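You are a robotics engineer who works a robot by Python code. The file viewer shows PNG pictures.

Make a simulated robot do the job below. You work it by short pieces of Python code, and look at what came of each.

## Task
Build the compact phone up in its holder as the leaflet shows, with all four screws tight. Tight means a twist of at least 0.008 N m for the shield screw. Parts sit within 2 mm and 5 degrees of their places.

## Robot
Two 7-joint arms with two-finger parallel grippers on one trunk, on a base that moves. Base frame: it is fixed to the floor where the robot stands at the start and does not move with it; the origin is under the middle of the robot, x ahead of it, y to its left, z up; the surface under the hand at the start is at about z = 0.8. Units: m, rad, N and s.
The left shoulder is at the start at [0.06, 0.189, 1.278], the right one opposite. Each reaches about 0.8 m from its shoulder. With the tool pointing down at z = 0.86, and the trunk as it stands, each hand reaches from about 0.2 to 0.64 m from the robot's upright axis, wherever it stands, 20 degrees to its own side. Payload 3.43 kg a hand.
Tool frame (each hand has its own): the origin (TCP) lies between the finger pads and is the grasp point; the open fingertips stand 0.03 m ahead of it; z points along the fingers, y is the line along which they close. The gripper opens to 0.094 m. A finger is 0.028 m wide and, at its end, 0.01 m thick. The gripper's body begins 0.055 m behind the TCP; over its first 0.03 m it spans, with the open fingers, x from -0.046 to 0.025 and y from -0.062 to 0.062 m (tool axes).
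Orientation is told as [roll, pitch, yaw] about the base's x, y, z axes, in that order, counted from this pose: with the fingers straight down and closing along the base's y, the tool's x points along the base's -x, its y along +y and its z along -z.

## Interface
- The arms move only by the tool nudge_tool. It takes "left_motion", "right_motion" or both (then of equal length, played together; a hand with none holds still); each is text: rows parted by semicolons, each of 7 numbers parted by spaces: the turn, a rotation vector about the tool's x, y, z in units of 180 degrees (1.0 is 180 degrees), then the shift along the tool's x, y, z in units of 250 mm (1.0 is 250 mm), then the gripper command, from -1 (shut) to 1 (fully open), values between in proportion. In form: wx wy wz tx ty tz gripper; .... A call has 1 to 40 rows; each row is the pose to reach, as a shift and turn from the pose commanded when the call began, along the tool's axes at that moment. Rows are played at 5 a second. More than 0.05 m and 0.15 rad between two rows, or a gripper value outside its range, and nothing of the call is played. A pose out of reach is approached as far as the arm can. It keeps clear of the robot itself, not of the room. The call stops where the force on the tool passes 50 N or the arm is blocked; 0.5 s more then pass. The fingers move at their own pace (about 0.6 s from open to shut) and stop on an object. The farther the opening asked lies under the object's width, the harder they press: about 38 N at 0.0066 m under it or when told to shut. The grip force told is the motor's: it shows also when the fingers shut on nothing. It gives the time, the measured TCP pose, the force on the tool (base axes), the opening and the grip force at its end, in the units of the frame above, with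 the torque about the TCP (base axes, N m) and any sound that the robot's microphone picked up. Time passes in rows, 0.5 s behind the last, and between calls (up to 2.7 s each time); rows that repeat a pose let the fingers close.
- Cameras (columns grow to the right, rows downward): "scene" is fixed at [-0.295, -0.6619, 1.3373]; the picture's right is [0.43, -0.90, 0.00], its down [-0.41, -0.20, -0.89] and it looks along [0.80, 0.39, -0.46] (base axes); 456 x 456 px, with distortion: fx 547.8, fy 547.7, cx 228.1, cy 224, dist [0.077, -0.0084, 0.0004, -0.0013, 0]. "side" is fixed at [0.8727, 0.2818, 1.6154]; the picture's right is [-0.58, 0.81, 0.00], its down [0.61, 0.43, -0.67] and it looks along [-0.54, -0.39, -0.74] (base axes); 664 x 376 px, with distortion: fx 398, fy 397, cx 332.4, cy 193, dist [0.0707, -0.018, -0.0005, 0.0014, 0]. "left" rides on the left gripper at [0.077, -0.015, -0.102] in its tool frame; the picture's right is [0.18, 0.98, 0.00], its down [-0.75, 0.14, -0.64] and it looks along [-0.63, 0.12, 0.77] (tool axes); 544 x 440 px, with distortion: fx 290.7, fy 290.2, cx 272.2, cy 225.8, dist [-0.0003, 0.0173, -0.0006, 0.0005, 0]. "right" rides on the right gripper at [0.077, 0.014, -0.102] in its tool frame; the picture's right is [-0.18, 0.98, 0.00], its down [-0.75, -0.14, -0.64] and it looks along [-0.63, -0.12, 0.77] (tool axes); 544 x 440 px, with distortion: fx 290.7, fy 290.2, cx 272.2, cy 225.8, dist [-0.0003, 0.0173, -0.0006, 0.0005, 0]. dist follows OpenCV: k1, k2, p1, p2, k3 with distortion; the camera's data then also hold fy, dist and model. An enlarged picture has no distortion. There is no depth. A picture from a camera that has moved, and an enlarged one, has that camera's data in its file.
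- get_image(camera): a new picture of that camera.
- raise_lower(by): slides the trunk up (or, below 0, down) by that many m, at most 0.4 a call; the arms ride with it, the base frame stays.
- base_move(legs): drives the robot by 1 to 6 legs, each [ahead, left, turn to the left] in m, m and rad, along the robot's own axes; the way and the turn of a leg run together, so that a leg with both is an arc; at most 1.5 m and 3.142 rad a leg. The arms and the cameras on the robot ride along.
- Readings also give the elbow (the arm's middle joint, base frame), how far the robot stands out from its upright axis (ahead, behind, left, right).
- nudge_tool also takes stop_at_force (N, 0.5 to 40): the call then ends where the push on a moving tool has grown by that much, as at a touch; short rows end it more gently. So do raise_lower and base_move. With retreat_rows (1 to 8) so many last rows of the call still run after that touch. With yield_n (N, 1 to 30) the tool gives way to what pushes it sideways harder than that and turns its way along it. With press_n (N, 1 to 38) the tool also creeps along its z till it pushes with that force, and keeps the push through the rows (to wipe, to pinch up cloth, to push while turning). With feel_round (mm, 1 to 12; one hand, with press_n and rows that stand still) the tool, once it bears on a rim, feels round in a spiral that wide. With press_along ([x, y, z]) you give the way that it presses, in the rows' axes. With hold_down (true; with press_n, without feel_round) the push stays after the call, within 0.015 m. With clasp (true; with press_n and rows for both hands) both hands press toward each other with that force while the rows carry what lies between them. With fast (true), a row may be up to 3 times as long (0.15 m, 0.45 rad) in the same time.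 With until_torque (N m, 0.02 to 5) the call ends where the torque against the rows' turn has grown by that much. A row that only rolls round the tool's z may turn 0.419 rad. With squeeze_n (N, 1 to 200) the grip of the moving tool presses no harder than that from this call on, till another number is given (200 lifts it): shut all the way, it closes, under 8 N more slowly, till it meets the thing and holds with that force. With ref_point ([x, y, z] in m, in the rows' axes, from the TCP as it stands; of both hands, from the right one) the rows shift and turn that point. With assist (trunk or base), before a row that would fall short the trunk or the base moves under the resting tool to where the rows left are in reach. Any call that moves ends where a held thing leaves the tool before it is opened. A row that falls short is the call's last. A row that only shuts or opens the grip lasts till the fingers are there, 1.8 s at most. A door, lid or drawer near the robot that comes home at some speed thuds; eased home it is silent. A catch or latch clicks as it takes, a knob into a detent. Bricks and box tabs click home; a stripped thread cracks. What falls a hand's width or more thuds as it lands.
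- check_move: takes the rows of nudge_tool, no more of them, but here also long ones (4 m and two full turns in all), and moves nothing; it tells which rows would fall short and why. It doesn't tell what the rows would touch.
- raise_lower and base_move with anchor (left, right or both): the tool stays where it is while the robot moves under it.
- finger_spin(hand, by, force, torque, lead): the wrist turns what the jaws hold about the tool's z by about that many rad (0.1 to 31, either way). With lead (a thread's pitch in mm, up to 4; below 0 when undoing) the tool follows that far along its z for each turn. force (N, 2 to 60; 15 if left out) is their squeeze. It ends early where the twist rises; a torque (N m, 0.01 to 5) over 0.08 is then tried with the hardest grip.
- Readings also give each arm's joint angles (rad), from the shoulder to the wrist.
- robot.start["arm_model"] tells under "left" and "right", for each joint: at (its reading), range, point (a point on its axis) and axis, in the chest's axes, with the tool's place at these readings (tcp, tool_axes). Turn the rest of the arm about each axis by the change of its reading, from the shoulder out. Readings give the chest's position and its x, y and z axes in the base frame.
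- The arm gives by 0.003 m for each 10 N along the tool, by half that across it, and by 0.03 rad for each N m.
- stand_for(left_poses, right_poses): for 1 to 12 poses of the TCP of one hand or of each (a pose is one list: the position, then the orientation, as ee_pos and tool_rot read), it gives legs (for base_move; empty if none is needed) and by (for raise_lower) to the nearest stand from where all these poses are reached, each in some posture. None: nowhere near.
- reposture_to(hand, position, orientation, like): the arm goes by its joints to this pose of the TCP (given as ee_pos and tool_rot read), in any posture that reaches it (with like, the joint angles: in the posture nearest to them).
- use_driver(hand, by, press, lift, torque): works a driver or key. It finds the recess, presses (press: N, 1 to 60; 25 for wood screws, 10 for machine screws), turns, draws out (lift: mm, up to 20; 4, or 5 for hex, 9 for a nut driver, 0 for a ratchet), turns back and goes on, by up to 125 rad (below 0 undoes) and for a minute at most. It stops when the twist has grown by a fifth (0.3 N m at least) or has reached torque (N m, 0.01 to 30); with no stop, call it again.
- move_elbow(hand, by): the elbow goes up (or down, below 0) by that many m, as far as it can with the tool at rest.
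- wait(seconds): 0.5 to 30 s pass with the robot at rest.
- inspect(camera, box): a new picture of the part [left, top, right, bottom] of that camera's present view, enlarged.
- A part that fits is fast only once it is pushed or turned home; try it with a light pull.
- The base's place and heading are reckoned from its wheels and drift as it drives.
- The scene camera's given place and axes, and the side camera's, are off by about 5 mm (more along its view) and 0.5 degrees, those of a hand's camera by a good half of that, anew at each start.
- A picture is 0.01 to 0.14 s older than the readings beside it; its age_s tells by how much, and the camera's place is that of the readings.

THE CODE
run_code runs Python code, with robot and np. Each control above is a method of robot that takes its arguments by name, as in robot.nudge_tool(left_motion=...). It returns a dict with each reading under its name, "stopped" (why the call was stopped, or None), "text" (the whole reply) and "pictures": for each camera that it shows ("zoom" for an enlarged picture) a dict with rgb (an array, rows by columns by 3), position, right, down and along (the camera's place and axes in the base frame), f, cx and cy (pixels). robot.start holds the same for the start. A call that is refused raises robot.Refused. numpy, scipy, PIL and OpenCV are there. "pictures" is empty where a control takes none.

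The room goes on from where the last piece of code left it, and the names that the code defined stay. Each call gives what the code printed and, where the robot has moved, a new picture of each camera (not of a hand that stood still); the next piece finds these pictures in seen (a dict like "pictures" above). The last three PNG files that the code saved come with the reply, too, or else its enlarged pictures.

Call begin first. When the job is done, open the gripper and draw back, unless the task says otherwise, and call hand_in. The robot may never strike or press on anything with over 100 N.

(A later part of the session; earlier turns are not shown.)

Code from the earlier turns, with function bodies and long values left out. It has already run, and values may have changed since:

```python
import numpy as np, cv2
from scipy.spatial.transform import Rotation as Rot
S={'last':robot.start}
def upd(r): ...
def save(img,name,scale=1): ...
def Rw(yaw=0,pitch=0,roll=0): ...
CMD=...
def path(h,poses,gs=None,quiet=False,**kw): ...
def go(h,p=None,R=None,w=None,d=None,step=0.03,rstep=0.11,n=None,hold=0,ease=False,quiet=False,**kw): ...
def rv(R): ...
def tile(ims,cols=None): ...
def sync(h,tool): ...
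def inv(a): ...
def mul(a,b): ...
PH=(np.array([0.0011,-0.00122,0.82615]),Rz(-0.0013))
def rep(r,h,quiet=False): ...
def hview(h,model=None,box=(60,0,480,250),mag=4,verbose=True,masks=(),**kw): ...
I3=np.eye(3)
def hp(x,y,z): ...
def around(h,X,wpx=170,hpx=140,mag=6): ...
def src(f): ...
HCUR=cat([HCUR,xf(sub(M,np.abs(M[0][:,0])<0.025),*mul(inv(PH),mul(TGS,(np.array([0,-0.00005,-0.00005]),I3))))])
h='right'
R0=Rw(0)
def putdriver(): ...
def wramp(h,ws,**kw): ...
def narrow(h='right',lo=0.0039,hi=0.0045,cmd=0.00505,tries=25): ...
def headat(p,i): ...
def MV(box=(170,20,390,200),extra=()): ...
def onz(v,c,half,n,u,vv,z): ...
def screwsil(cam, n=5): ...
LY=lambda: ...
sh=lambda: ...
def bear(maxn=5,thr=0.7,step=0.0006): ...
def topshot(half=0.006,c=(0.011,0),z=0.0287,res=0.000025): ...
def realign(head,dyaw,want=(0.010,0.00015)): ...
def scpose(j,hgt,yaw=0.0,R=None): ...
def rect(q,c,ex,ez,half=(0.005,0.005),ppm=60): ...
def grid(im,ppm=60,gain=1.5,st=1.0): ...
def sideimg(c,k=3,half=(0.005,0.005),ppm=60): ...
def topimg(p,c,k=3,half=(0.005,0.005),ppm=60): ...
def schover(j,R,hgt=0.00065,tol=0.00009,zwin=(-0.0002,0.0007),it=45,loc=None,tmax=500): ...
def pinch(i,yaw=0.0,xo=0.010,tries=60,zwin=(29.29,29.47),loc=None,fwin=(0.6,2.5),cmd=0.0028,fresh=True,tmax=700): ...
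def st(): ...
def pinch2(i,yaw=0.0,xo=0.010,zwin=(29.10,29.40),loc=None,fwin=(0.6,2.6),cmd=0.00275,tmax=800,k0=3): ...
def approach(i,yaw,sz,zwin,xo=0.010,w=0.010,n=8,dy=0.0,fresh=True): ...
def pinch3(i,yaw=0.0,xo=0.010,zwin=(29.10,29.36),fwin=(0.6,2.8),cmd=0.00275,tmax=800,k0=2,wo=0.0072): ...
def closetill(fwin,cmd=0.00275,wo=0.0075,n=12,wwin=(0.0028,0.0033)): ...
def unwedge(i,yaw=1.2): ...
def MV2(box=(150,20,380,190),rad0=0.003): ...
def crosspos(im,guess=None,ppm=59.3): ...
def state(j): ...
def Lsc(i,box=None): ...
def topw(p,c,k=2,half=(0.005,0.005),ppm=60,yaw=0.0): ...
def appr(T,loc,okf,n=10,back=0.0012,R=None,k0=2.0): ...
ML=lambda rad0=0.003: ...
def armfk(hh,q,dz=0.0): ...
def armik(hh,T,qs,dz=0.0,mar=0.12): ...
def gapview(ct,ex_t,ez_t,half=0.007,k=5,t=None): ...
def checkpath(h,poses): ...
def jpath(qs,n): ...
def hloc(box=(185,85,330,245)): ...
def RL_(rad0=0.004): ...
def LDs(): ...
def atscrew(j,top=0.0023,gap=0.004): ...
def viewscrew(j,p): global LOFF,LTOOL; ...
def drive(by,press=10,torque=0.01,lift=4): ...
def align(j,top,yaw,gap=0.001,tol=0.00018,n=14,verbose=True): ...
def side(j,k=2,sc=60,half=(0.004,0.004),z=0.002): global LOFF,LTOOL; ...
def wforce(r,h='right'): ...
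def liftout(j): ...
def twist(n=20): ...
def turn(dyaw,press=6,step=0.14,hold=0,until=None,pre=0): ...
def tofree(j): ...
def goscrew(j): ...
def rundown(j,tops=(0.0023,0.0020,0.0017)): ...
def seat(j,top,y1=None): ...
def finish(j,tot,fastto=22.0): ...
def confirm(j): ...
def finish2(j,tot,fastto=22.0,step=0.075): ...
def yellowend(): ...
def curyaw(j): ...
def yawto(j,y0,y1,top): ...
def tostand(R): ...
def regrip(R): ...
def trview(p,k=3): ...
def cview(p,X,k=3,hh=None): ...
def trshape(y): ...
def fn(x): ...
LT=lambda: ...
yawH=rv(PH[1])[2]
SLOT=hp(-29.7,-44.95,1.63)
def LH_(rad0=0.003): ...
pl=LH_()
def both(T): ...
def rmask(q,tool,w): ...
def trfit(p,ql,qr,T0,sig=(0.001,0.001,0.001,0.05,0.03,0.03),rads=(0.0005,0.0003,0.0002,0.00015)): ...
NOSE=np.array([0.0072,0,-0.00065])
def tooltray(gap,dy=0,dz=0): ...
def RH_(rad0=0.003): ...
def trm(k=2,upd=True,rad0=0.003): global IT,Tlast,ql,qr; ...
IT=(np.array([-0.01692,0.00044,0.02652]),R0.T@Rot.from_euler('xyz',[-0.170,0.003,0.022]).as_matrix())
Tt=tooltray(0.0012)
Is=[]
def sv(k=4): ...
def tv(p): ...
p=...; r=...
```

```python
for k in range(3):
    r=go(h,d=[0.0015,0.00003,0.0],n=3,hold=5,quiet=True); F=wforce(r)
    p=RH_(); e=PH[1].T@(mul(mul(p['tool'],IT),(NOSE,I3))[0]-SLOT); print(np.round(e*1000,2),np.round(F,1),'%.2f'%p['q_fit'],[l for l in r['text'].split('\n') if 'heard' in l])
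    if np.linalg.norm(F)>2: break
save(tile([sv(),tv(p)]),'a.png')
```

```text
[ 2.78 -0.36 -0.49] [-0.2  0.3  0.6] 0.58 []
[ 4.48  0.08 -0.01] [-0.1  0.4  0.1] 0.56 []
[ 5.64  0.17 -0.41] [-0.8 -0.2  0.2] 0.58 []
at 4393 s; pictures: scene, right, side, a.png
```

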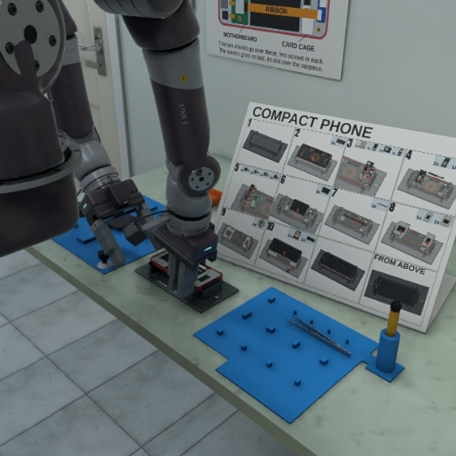

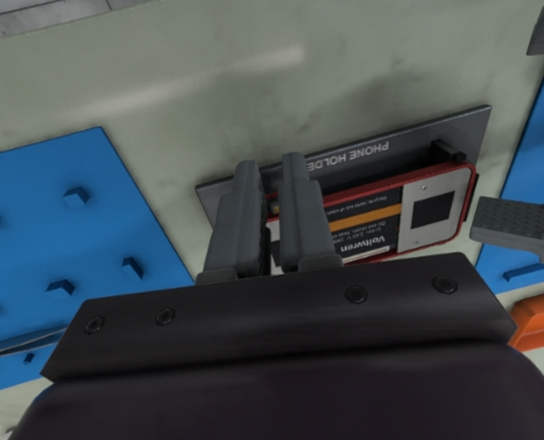

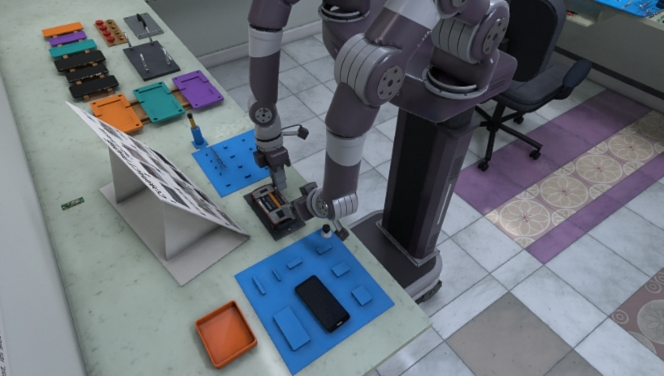

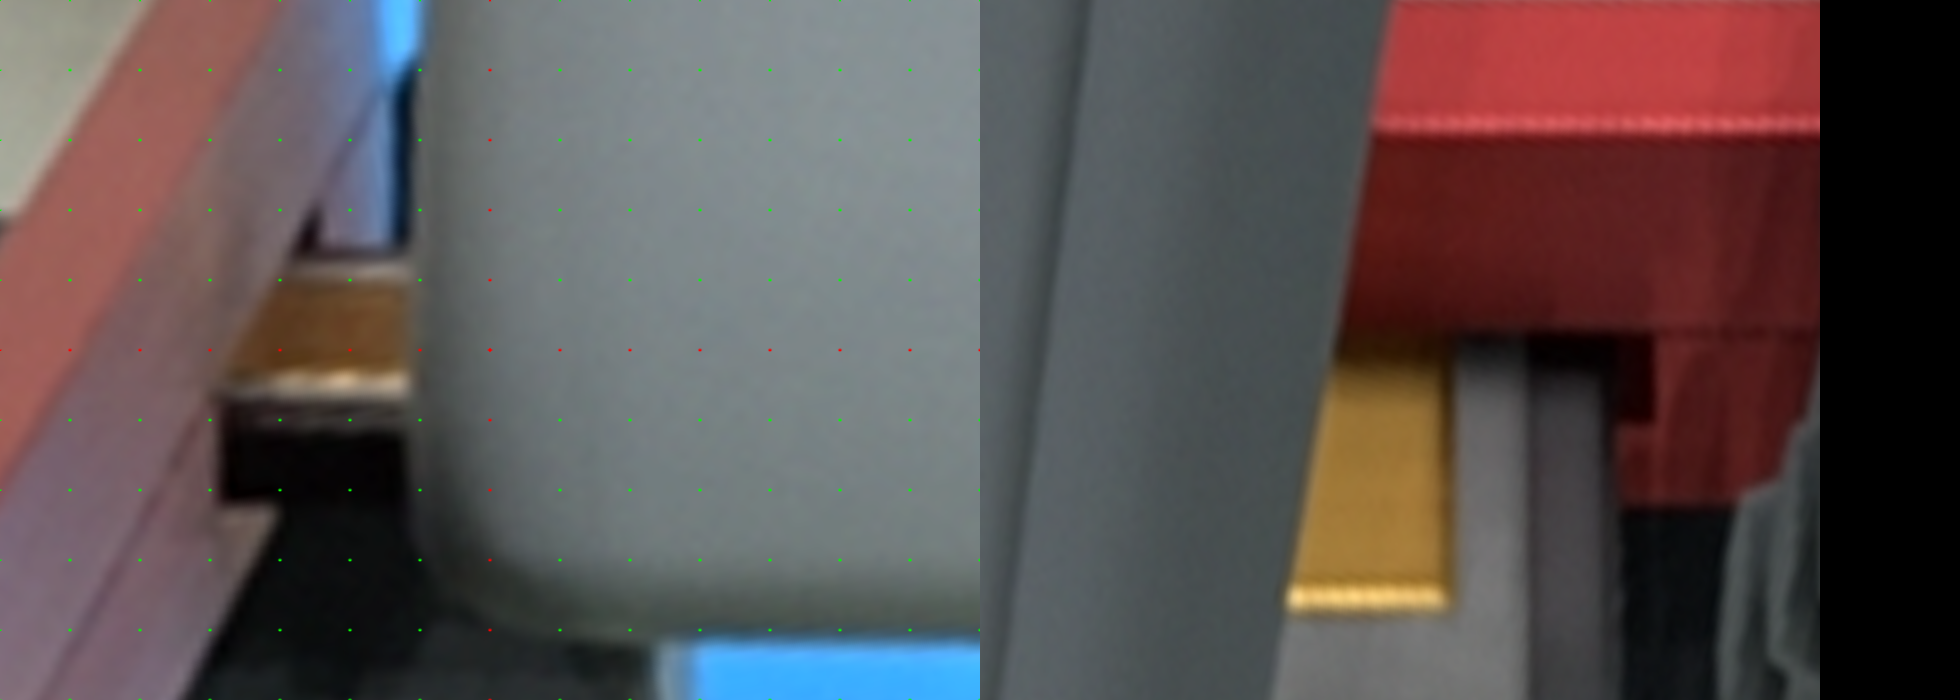

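```python
r=wramp(h,[0.0195]*6); print(r[h+'_gripper_width'],np.round(wforce(r),1))
r=go(h,d=[-0.018,0,0],step=0.003,hold=3,quiet=True); print(np.round(wforce(r),1))
p=RH_(); sync(h,p['tool'])
def sv2(k=3):
    q=cview(pl,SLOT+[-0.006,0,0],k); return grid(rect(q,SLOT+[-0.006,0,0],np.array([-1.0,0,0]),np.array([0,0,1.0]),(0.011,0.007),50),50,gain=2.2)
def tv2(p): return np.clip(rect(cview(p,SLOT+[-0.004,0,0],2),SLOT+[-0.004,-0.002,0.00065],PH[1]@[0,-1.0,0],PH[1]@[1.0,0,0],(0.010,0.010),35)*1.5,0,255).astype(np.uint8)
save(tile([sv2(),tv2(p)])[:,:1800],'a.png')
```

```text
0.0195 [-1.3  0.4  0.2]
[ 0.3 -0.   0.5]
at 4396 s; pictures: scene, right, side, a.png
```

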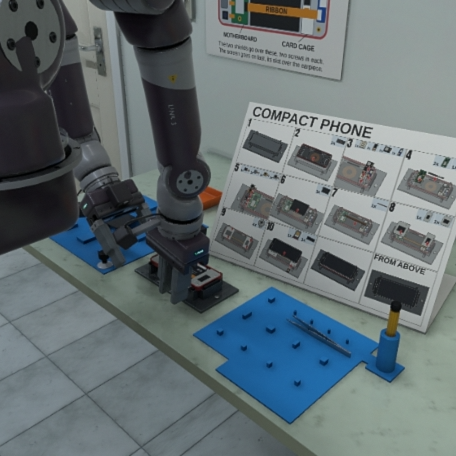

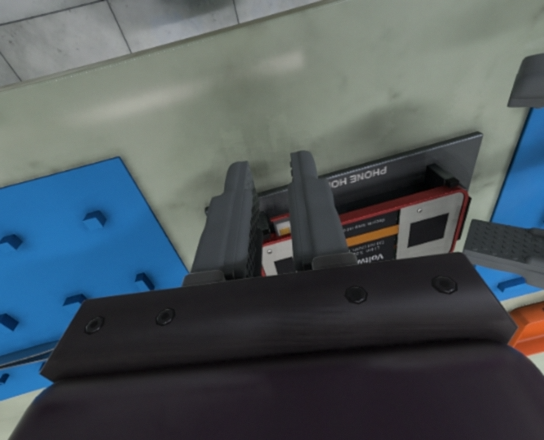

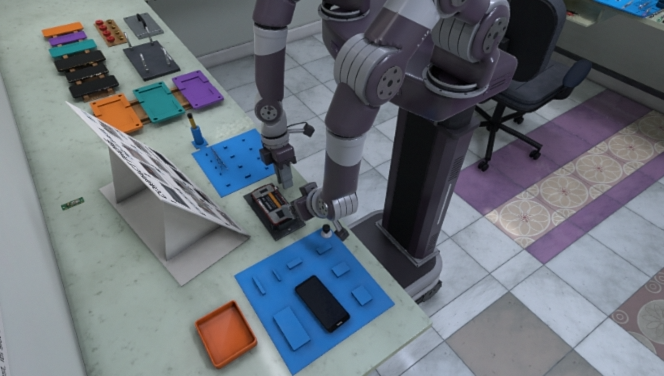

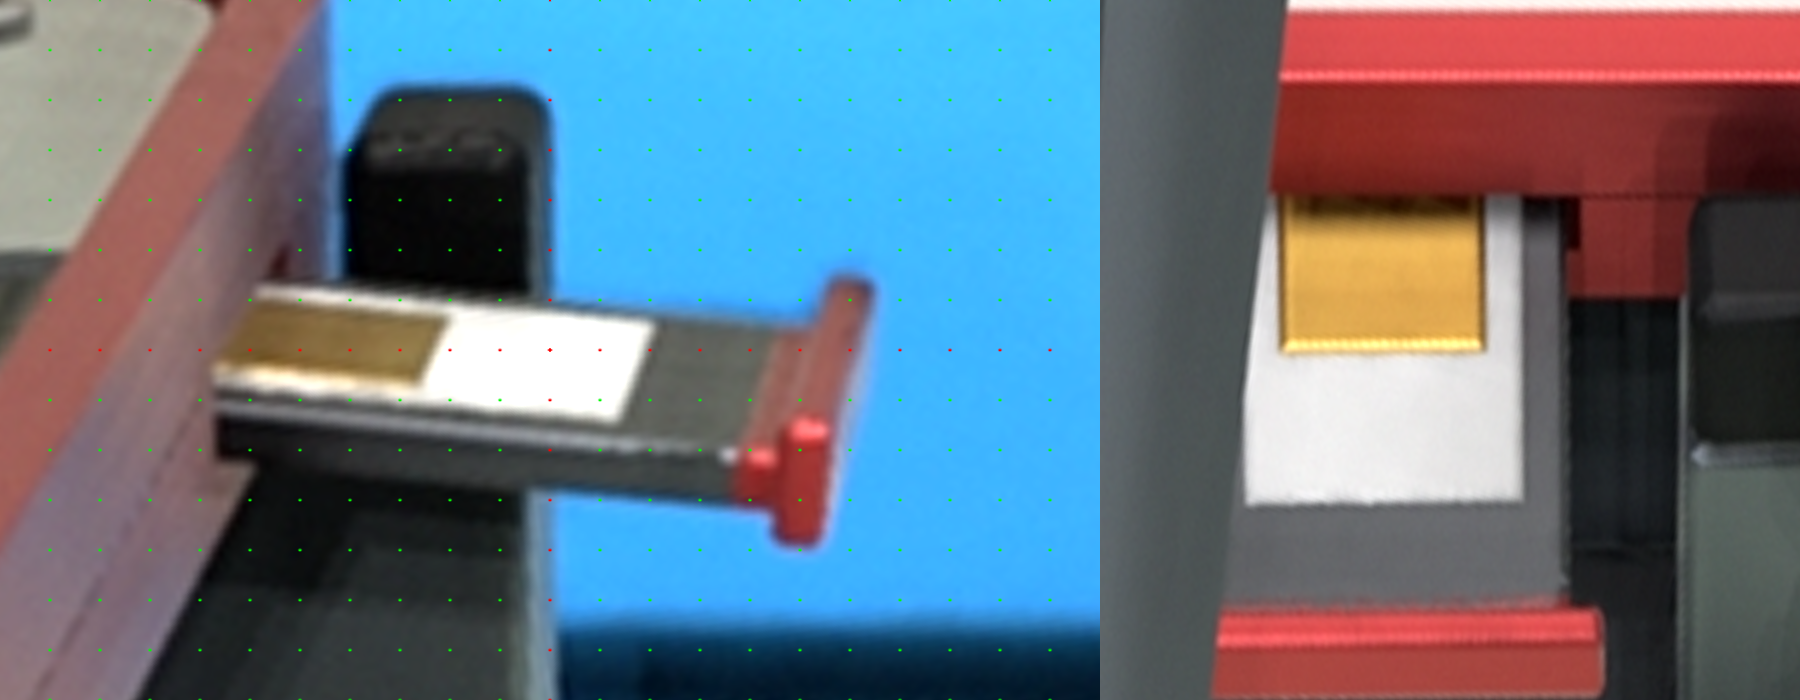

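```python
Rp=Rw(yawH,-0.01)
def pusher(out,dz=0.0,y=-41.3): return (hp(-29.7-out,y,-4.0+dz)-Rp@np.array([-0.014,0,0.0299]),Rp)
r=go(h,*pusher(20),step=0.004,rstep=0.05,hold=2,quiet=True)
r=wramp(h,[0.004]*4); r=wramp(h,[0.0]*6,squeeze_n=14); print(r[h+'_gripper_width'])
r=go(h,*pusher(14.5),step=0.003,hold=5,quiet=True)
def pos_(p): return mul(inv(PH),mul(p['tool'],(np.array([-0.014,0,0.0299]),I3)))[0]*1000+[29.7,0,0]
p=RH_(); print(p['q_fit'],np.round(pos_(p),2)); e=p['tool'][0]-CMD[h][0]; CMD[h]=(CMD[h][0]+0.8*e,CMD[h][1])
ims=[sv2(2)]
r=path(h,[pusher(13),pusher(12),pusher(11.3,0.4),pusher(10.5,0.7),pusher(9.7,0.9),pusher(9,1.0)]+[pusher(9,1.0)]*5,quiet=True); print(np.round(wforce(r),1))
p=RH_(); print(p['q_fit'],np.round(pos_(p),2)); ims.append(sv2(2))
save(tile([a[:,:950] for a in ims]),'a.png')
```

```text
0.0
0.5876288659793815 [-15.88 -41.32  -4.59]
[-0.1  0.2  0.2]
0.6218487394957983 [ -8.87 -41.16  -2.96]
at 4405 s; pictures: scene, right, side, a.png
```

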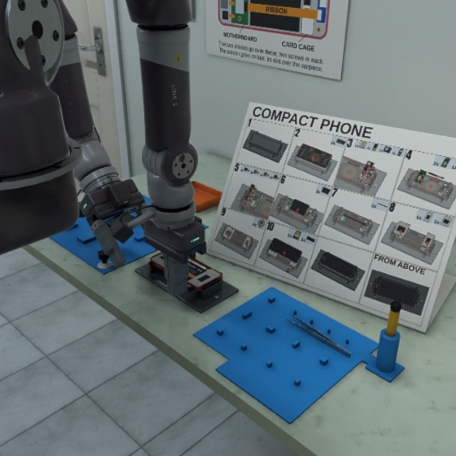

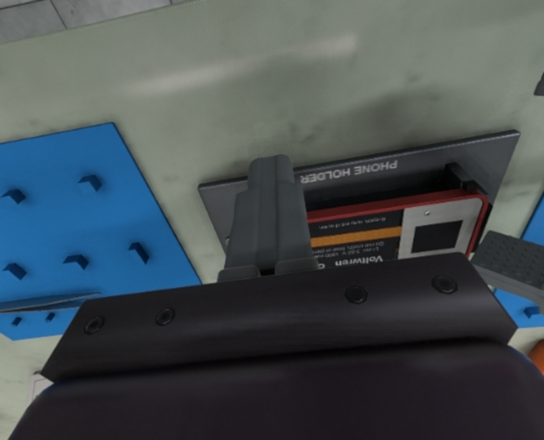

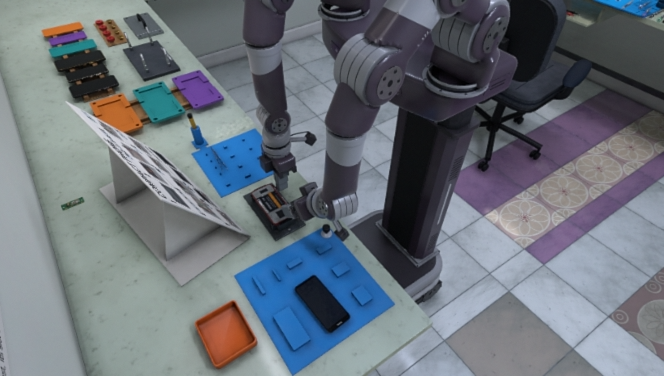

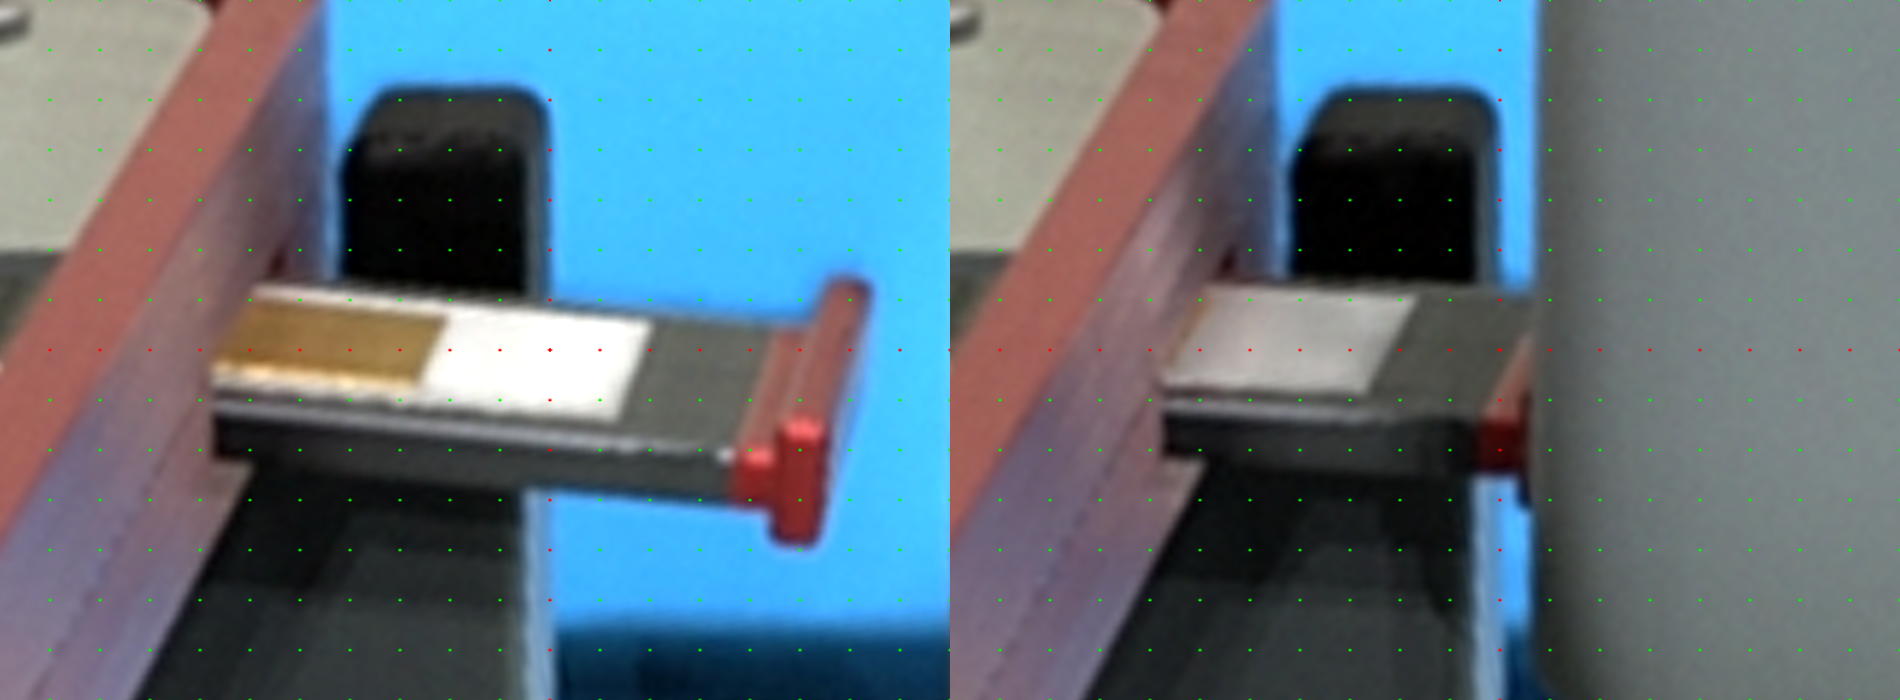

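```python
def heard(r): return [l for l in r['text'].split('\n') if 'heard' in l]
for out in (7,5,3.3,2.5,1.8,1.2,0.7,0.3):
    r=go(h,*pusher(out,1.2),step=0.0008,hold=5,quiet=True); F=wforce(r); print(out,np.round(F,1),heard(r))
    if heard(r) or np.linalg.norm(F)>4.5: break
p=RH_(); print(p['q_fit'],np.round(pos_(p),2)); ims=[sv2(2)]
r=go(h,d=[-0.012,0,0],step=0.003,hold=3,quiet=True); ims.append(sv2(3))
save(tile([a[:,:950] for a in ims]),'a.png')
```

```text
7 [-0.2 -0.  -0.3] []
5 [-0.1  0.1 -0. ] []
3.3 [ 0.1  0.4 -0.1] []
2.5 [-0.1  0.2  0. ] []
1.8 [-0.2 -0.   0.2] []
1.2 [-0.9  0.1 -0.1] []
0.7 [-2.5 -0.6 -0.3] []
0.3 [-2.8 -0.4 -0.1] []
0.572463768115942 [ -1.41 -41.27  -2.77]
at 4418 s; pictures: scene, side, a.png
```

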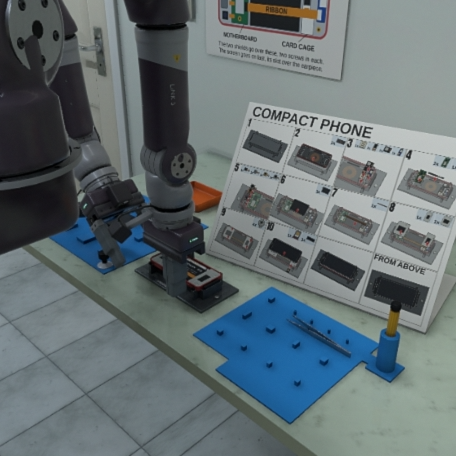

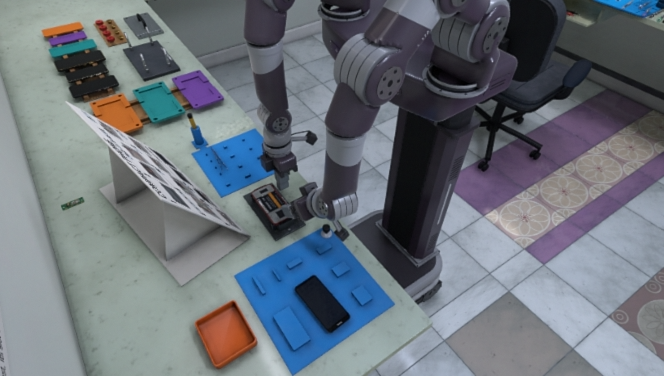

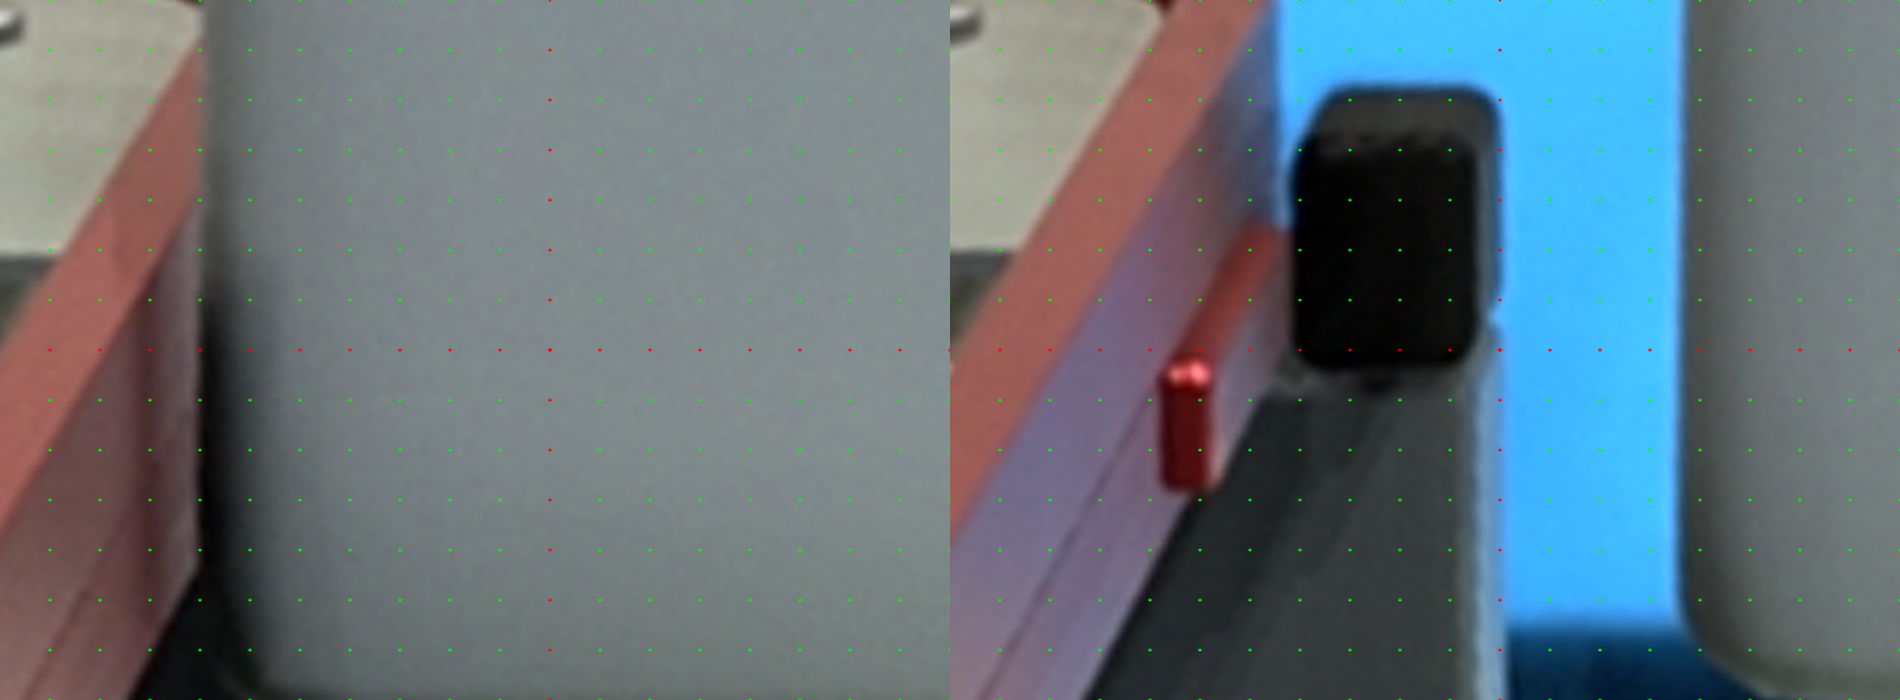

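```python
r=go(h,*pusher(2.5,1.2),step=0.003,hold=3,quiet=True)
for out in (1.0,0.3,-0.2,-0.7,-1.2,-1.7,-2.2):
    r=go(h,*pusher(out,1.2),step=0.0008,hold=6,quiet=True); F=wforce(r); print(out,np.round(F,1),heard(r))
    if heard(r) or np.linalg.norm(F)>6.5: break
p=RH_(); print(p['q_fit'],np.round(pos_(p),2))
r=go(h,d=[-0.012,0,0],step=0.003,hold=3,quiet=True); print(heard(r)); ims=[ims[-1],sv2(3)]
save(tile([a[:,:950] for a in ims]),'a.png')
```

```text
1.0 [-1.4 -0.2  0. ] []
0.3 [-4.   0.4 -0.3] []
-0.2 [-3.8  0.4 -0.3] []
-0.7 [-4.   0.4 -0.4] []
-1.2 [-4.9 -0.5 -0.2] []
-1.7 [-6.5  1.  -0.2] []
0.5693430656934306 [ -1.07 -41.45  -2.99]
[]
at 4431 s; pictures: scene, side, a.png
```

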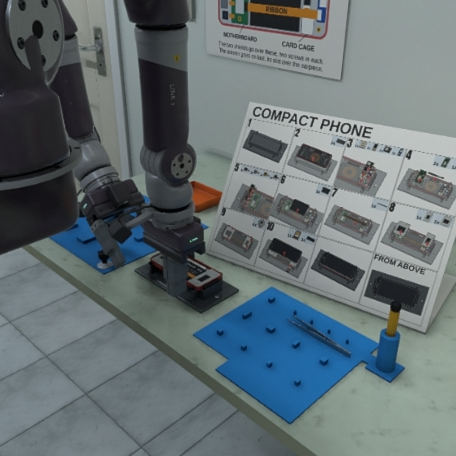

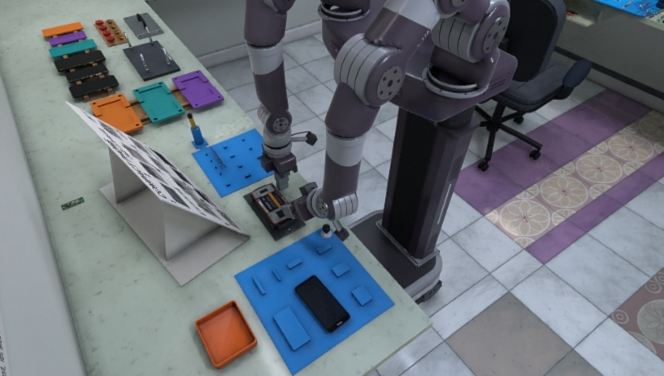

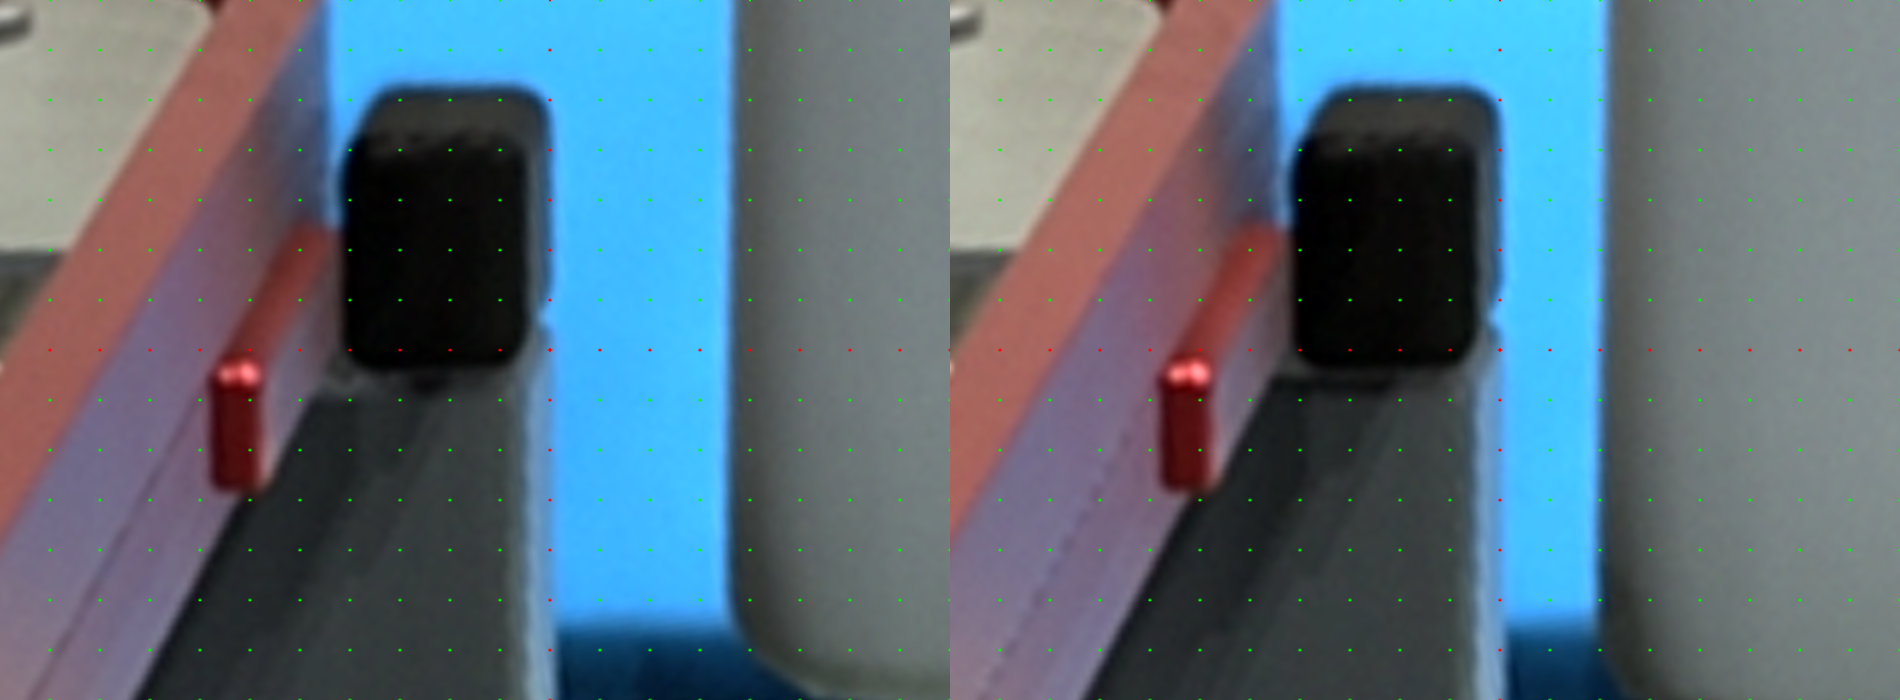

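```python
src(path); print(S.keys())
r=go(h,d=[-0.02,0,0.01],quiet=True); r=wramp(h,[0.06]*4,squeeze_n=200)
r=go(h,hp(-75,-56,35),Rw(0,-0.3),hold=4,quiet=True)
def frontview(k=3):
    p=hview(h,HCUR,box=around(h,hp(-10,-35,4),200,120),mag=5,rad0=0.004,verbose=False); print(p['q_fit'])
    q=cview(p,SLOT,k); return grid(rect(q,SLOT+[-0.001,0,0],PH[1]@[0,-1.0,0],np.array([0,0,1.0]),(0.012,0.007),60),60,gain=2.0),p
im,p=frontview(); save(im,'a.png')
```

```text
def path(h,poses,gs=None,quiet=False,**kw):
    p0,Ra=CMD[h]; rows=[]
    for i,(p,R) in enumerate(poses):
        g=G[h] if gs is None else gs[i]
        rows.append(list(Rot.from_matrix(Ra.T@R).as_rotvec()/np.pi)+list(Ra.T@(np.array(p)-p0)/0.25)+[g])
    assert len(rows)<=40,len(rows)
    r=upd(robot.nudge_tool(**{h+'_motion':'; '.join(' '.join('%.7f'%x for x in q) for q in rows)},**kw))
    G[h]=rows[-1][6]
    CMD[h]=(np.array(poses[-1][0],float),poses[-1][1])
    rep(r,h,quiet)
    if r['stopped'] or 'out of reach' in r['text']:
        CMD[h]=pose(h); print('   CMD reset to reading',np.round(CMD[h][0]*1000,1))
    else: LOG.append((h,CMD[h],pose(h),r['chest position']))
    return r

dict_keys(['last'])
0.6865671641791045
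at 4434 s; pictures: scene, right, side, a.png
```

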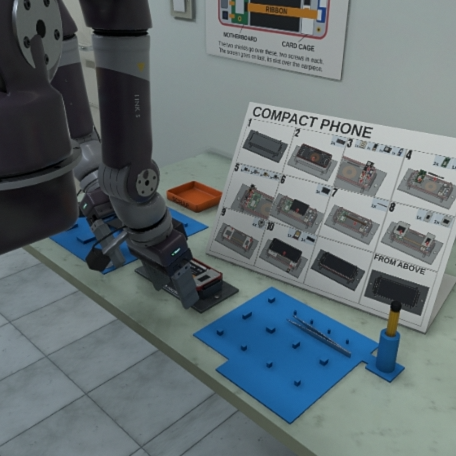

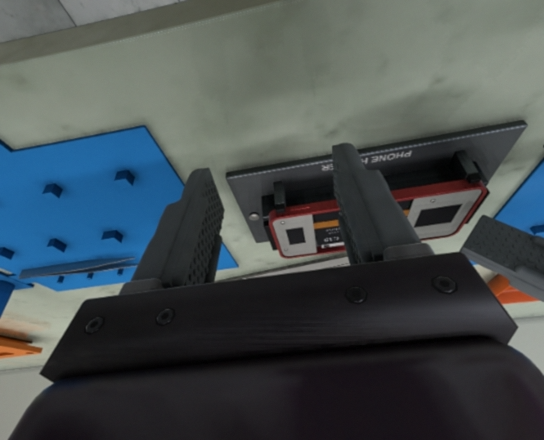

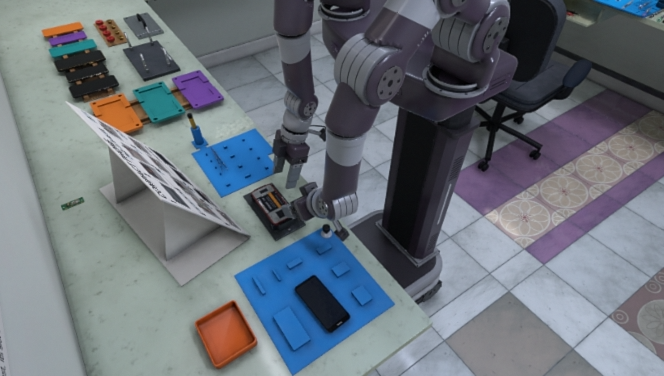

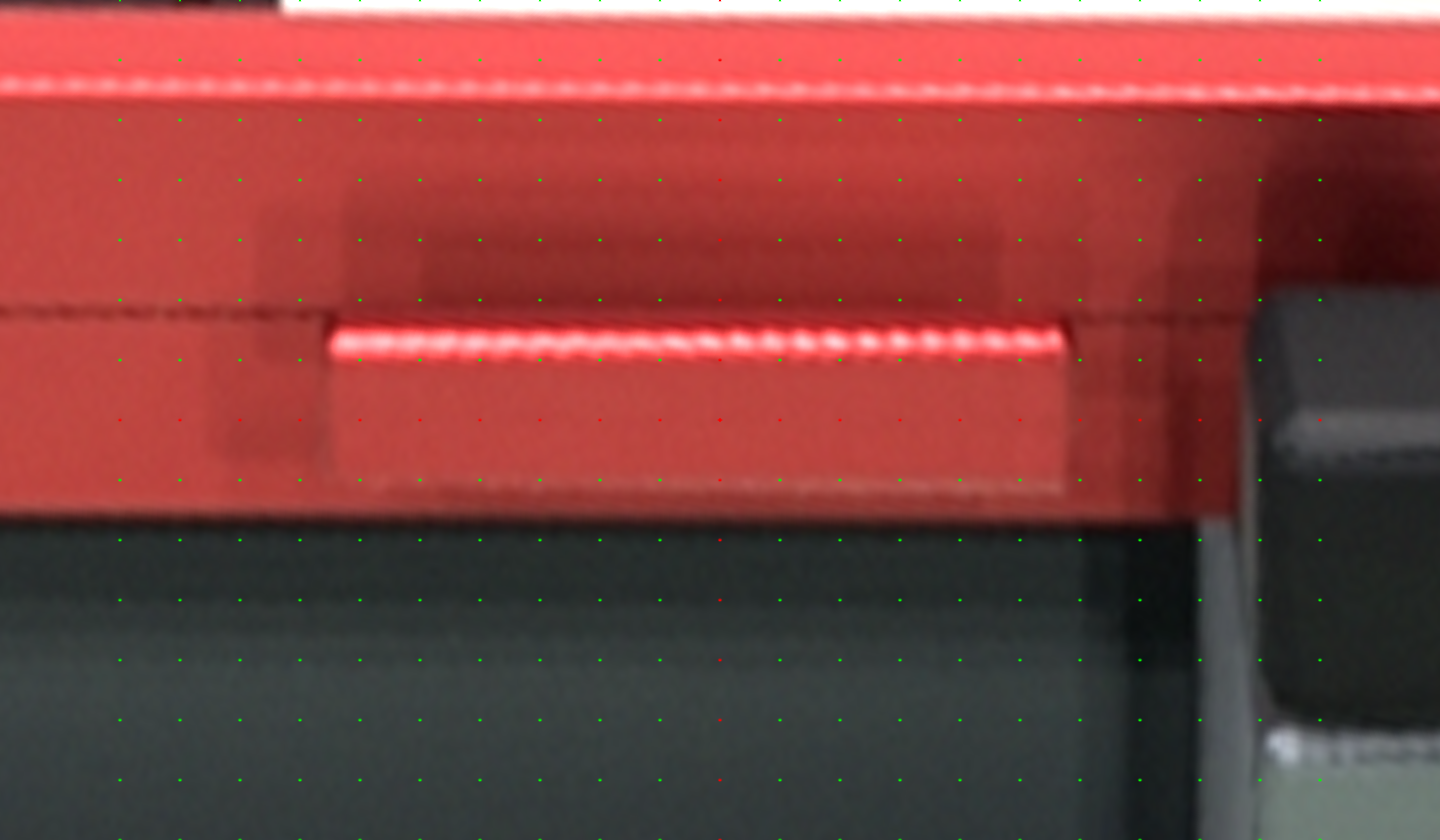

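```python
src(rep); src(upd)
r=go(h,*pusher(20,8),step=0.01,quiet=True)
r=wramp(h,[0.004]*5); r=wramp(h,[0.0]*6,squeeze_n=14)
r=go(h,*pusher(4,1.2,y=-40.8),step=0.004,hold=4,quiet=True)
p=RH_(); print(p['q_fit'],np.round(pos_(p),2)); e=p['tool'][0]-CMD[h][0]; CMD[h]=(CMD[h][0]+0.8*e,CMD[h][1])
for out,y in ((0.3,-40.8),(0.2,-41.2),(0.0,-41.6),(-0.2,-42.0)):
    r=go(h,*pusher(out,1.2,y=y),step=0.0008,hold=6,quiet=True); F=wforce(r); p=RH_(); print(out,y,np.round(F,1),np.round(pos_(p),2),heard(r))
    if heard(r) or np.linalg.norm(F)>6.5: break
r=go(h,d=[-0.012,0,0],step=0.003,hold=3,quiet=True); print(heard(r))
r=go(h,d=[-0.02,0,0.01],quiet=True); r=wramp(h,[0.06]*4,squeeze_n=200)
r=go(h,hp(-75,-56,35),Rw(0,-0.3),hold=4,quiet=True)
im,p=frontview(); save(im,'a.png')
```

```text
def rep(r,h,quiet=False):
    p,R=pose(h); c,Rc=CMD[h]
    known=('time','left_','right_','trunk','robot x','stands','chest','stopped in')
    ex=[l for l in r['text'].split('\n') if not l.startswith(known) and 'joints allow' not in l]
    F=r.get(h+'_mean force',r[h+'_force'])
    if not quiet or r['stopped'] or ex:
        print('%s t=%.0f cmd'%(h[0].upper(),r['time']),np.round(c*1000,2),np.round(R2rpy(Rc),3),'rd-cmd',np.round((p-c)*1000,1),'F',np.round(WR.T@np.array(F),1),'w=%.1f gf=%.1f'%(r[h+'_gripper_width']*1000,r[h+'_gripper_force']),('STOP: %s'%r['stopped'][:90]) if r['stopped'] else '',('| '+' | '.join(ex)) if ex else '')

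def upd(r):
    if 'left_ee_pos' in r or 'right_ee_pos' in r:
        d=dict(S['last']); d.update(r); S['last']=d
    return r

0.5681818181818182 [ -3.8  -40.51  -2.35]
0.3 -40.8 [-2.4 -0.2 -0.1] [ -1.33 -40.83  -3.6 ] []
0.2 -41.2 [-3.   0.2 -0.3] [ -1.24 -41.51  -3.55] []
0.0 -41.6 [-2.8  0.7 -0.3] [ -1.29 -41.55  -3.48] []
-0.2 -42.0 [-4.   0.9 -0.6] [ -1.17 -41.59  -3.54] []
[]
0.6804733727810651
at 4452 s; pictures: scene, side, a.png
```

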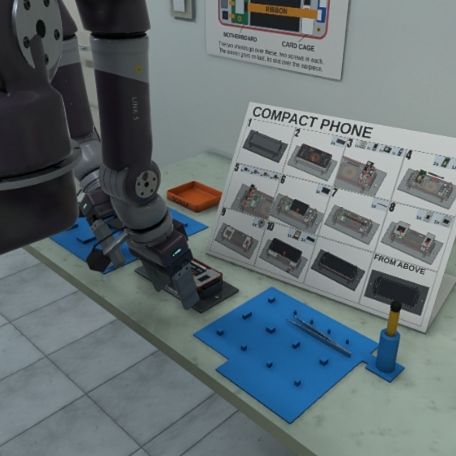

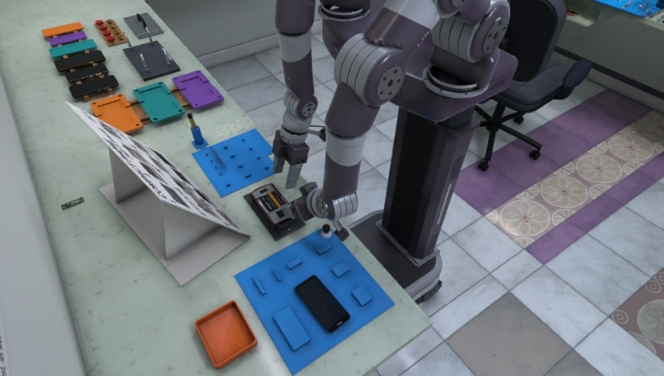

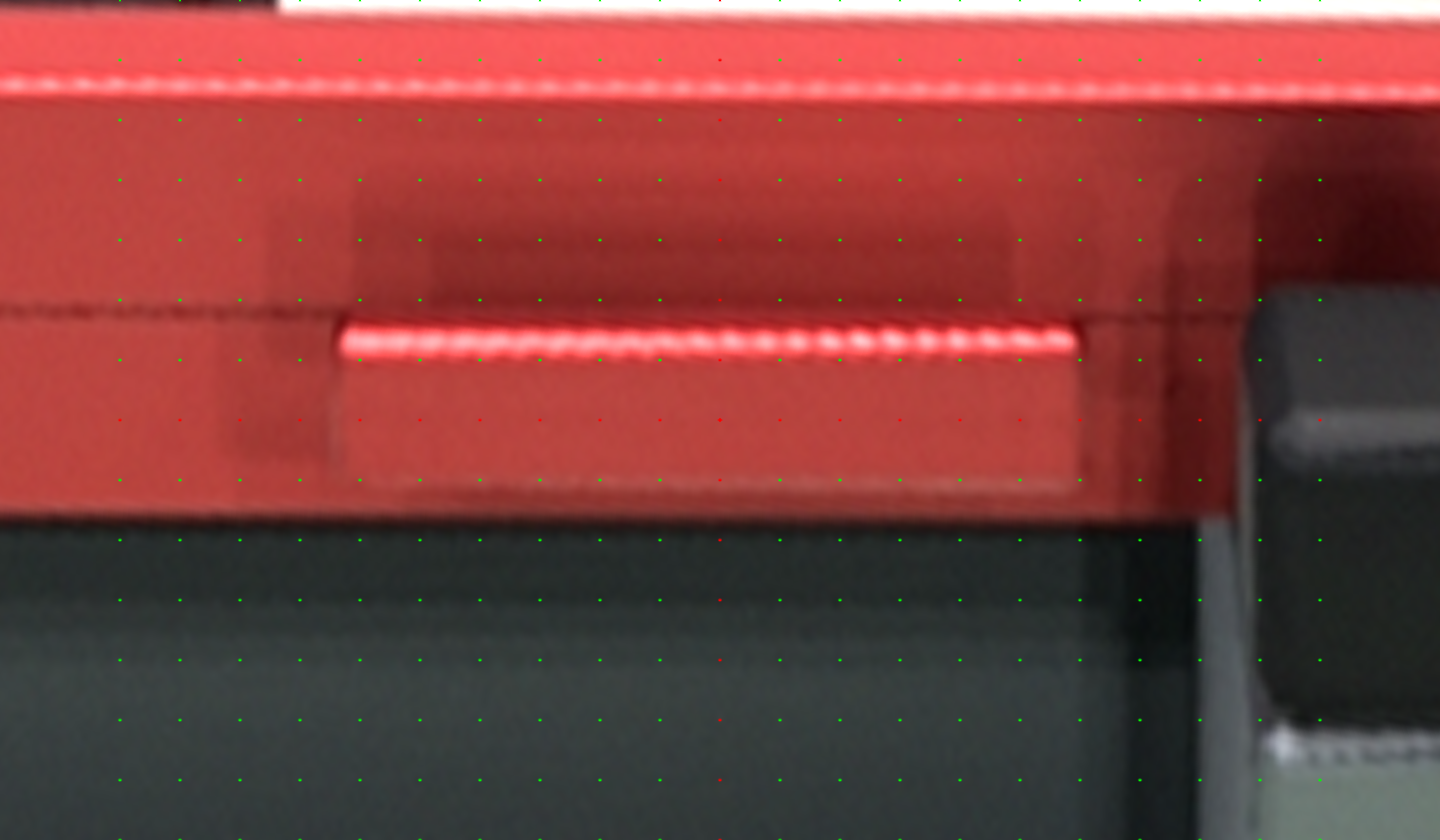

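```python
r=go(h,*pusher(20,8),step=0.01,quiet=True)
r=wramp(h,[0.004]*5); r=wramp(h,[0.0]*6,squeeze_n=14)
r=go(h,*pusher(4,1.6,y=-41.4),step=0.004,hold=4,quiet=True)
p=RH_(); print(p['q_fit'],np.round(pos_(p),2)); e=p['tool'][0]-CMD[h][0]; CMD[h]=(CMD[h][0]+0.6*e,CMD[h][1])
for out in np.arange(0.3,-6.5,-0.7):
    r=go(h,*pusher(out,1.6,y=-41.6),step=0.0008,hold=6,quiet=True); F=wforce(r); print(round(out,1),np.round(F,1),heard(r))
    if heard(r) or np.linalg.norm(F)>12.5: break
p=RH_(); print(np.round(pos_(p),2)); ims=[sv2(2)]
r=go(h,d=[-0.016,0,0],step=0.002,hold=3,quiet=True); print(heard(r)); ims.append(sv2(3))
save(tile([a[:,:950] for a in ims]),'a.png')
```

```text
0.5939849624060151 [ -4.06 -41.52  -2.81]
0.3 [-2.2 -0.2 -0.2] []
-0.4 [-4.5  0.4 -0.6] []
-1.1 [-5.6 -0.3 -0.4] []
-1.8 [-7.   1.2 -0. ] []
-2.5 [-7.7  0.5  0.2] []
-3.2 [-7.7  0.3  0.1] []
-3.9 [-10.2   0.3   0.4] []
-4.6 [-10.3   0.5   0.6] []
-5.3 [-11.9   1.    1.3] []
-6.0 [-13.4   2.7   1.1] []
   cam inl 50/170 tool [-38.89 -43.83 854.02] [-0.0051  0.007   0.0034] -cmd [-1.93 -1.08  0.51] [-5.1 17.   4.7]
[  3.56 -42.76  -2.12]
[]
at 4477 s; pictures: scene, right, side, a.png
```

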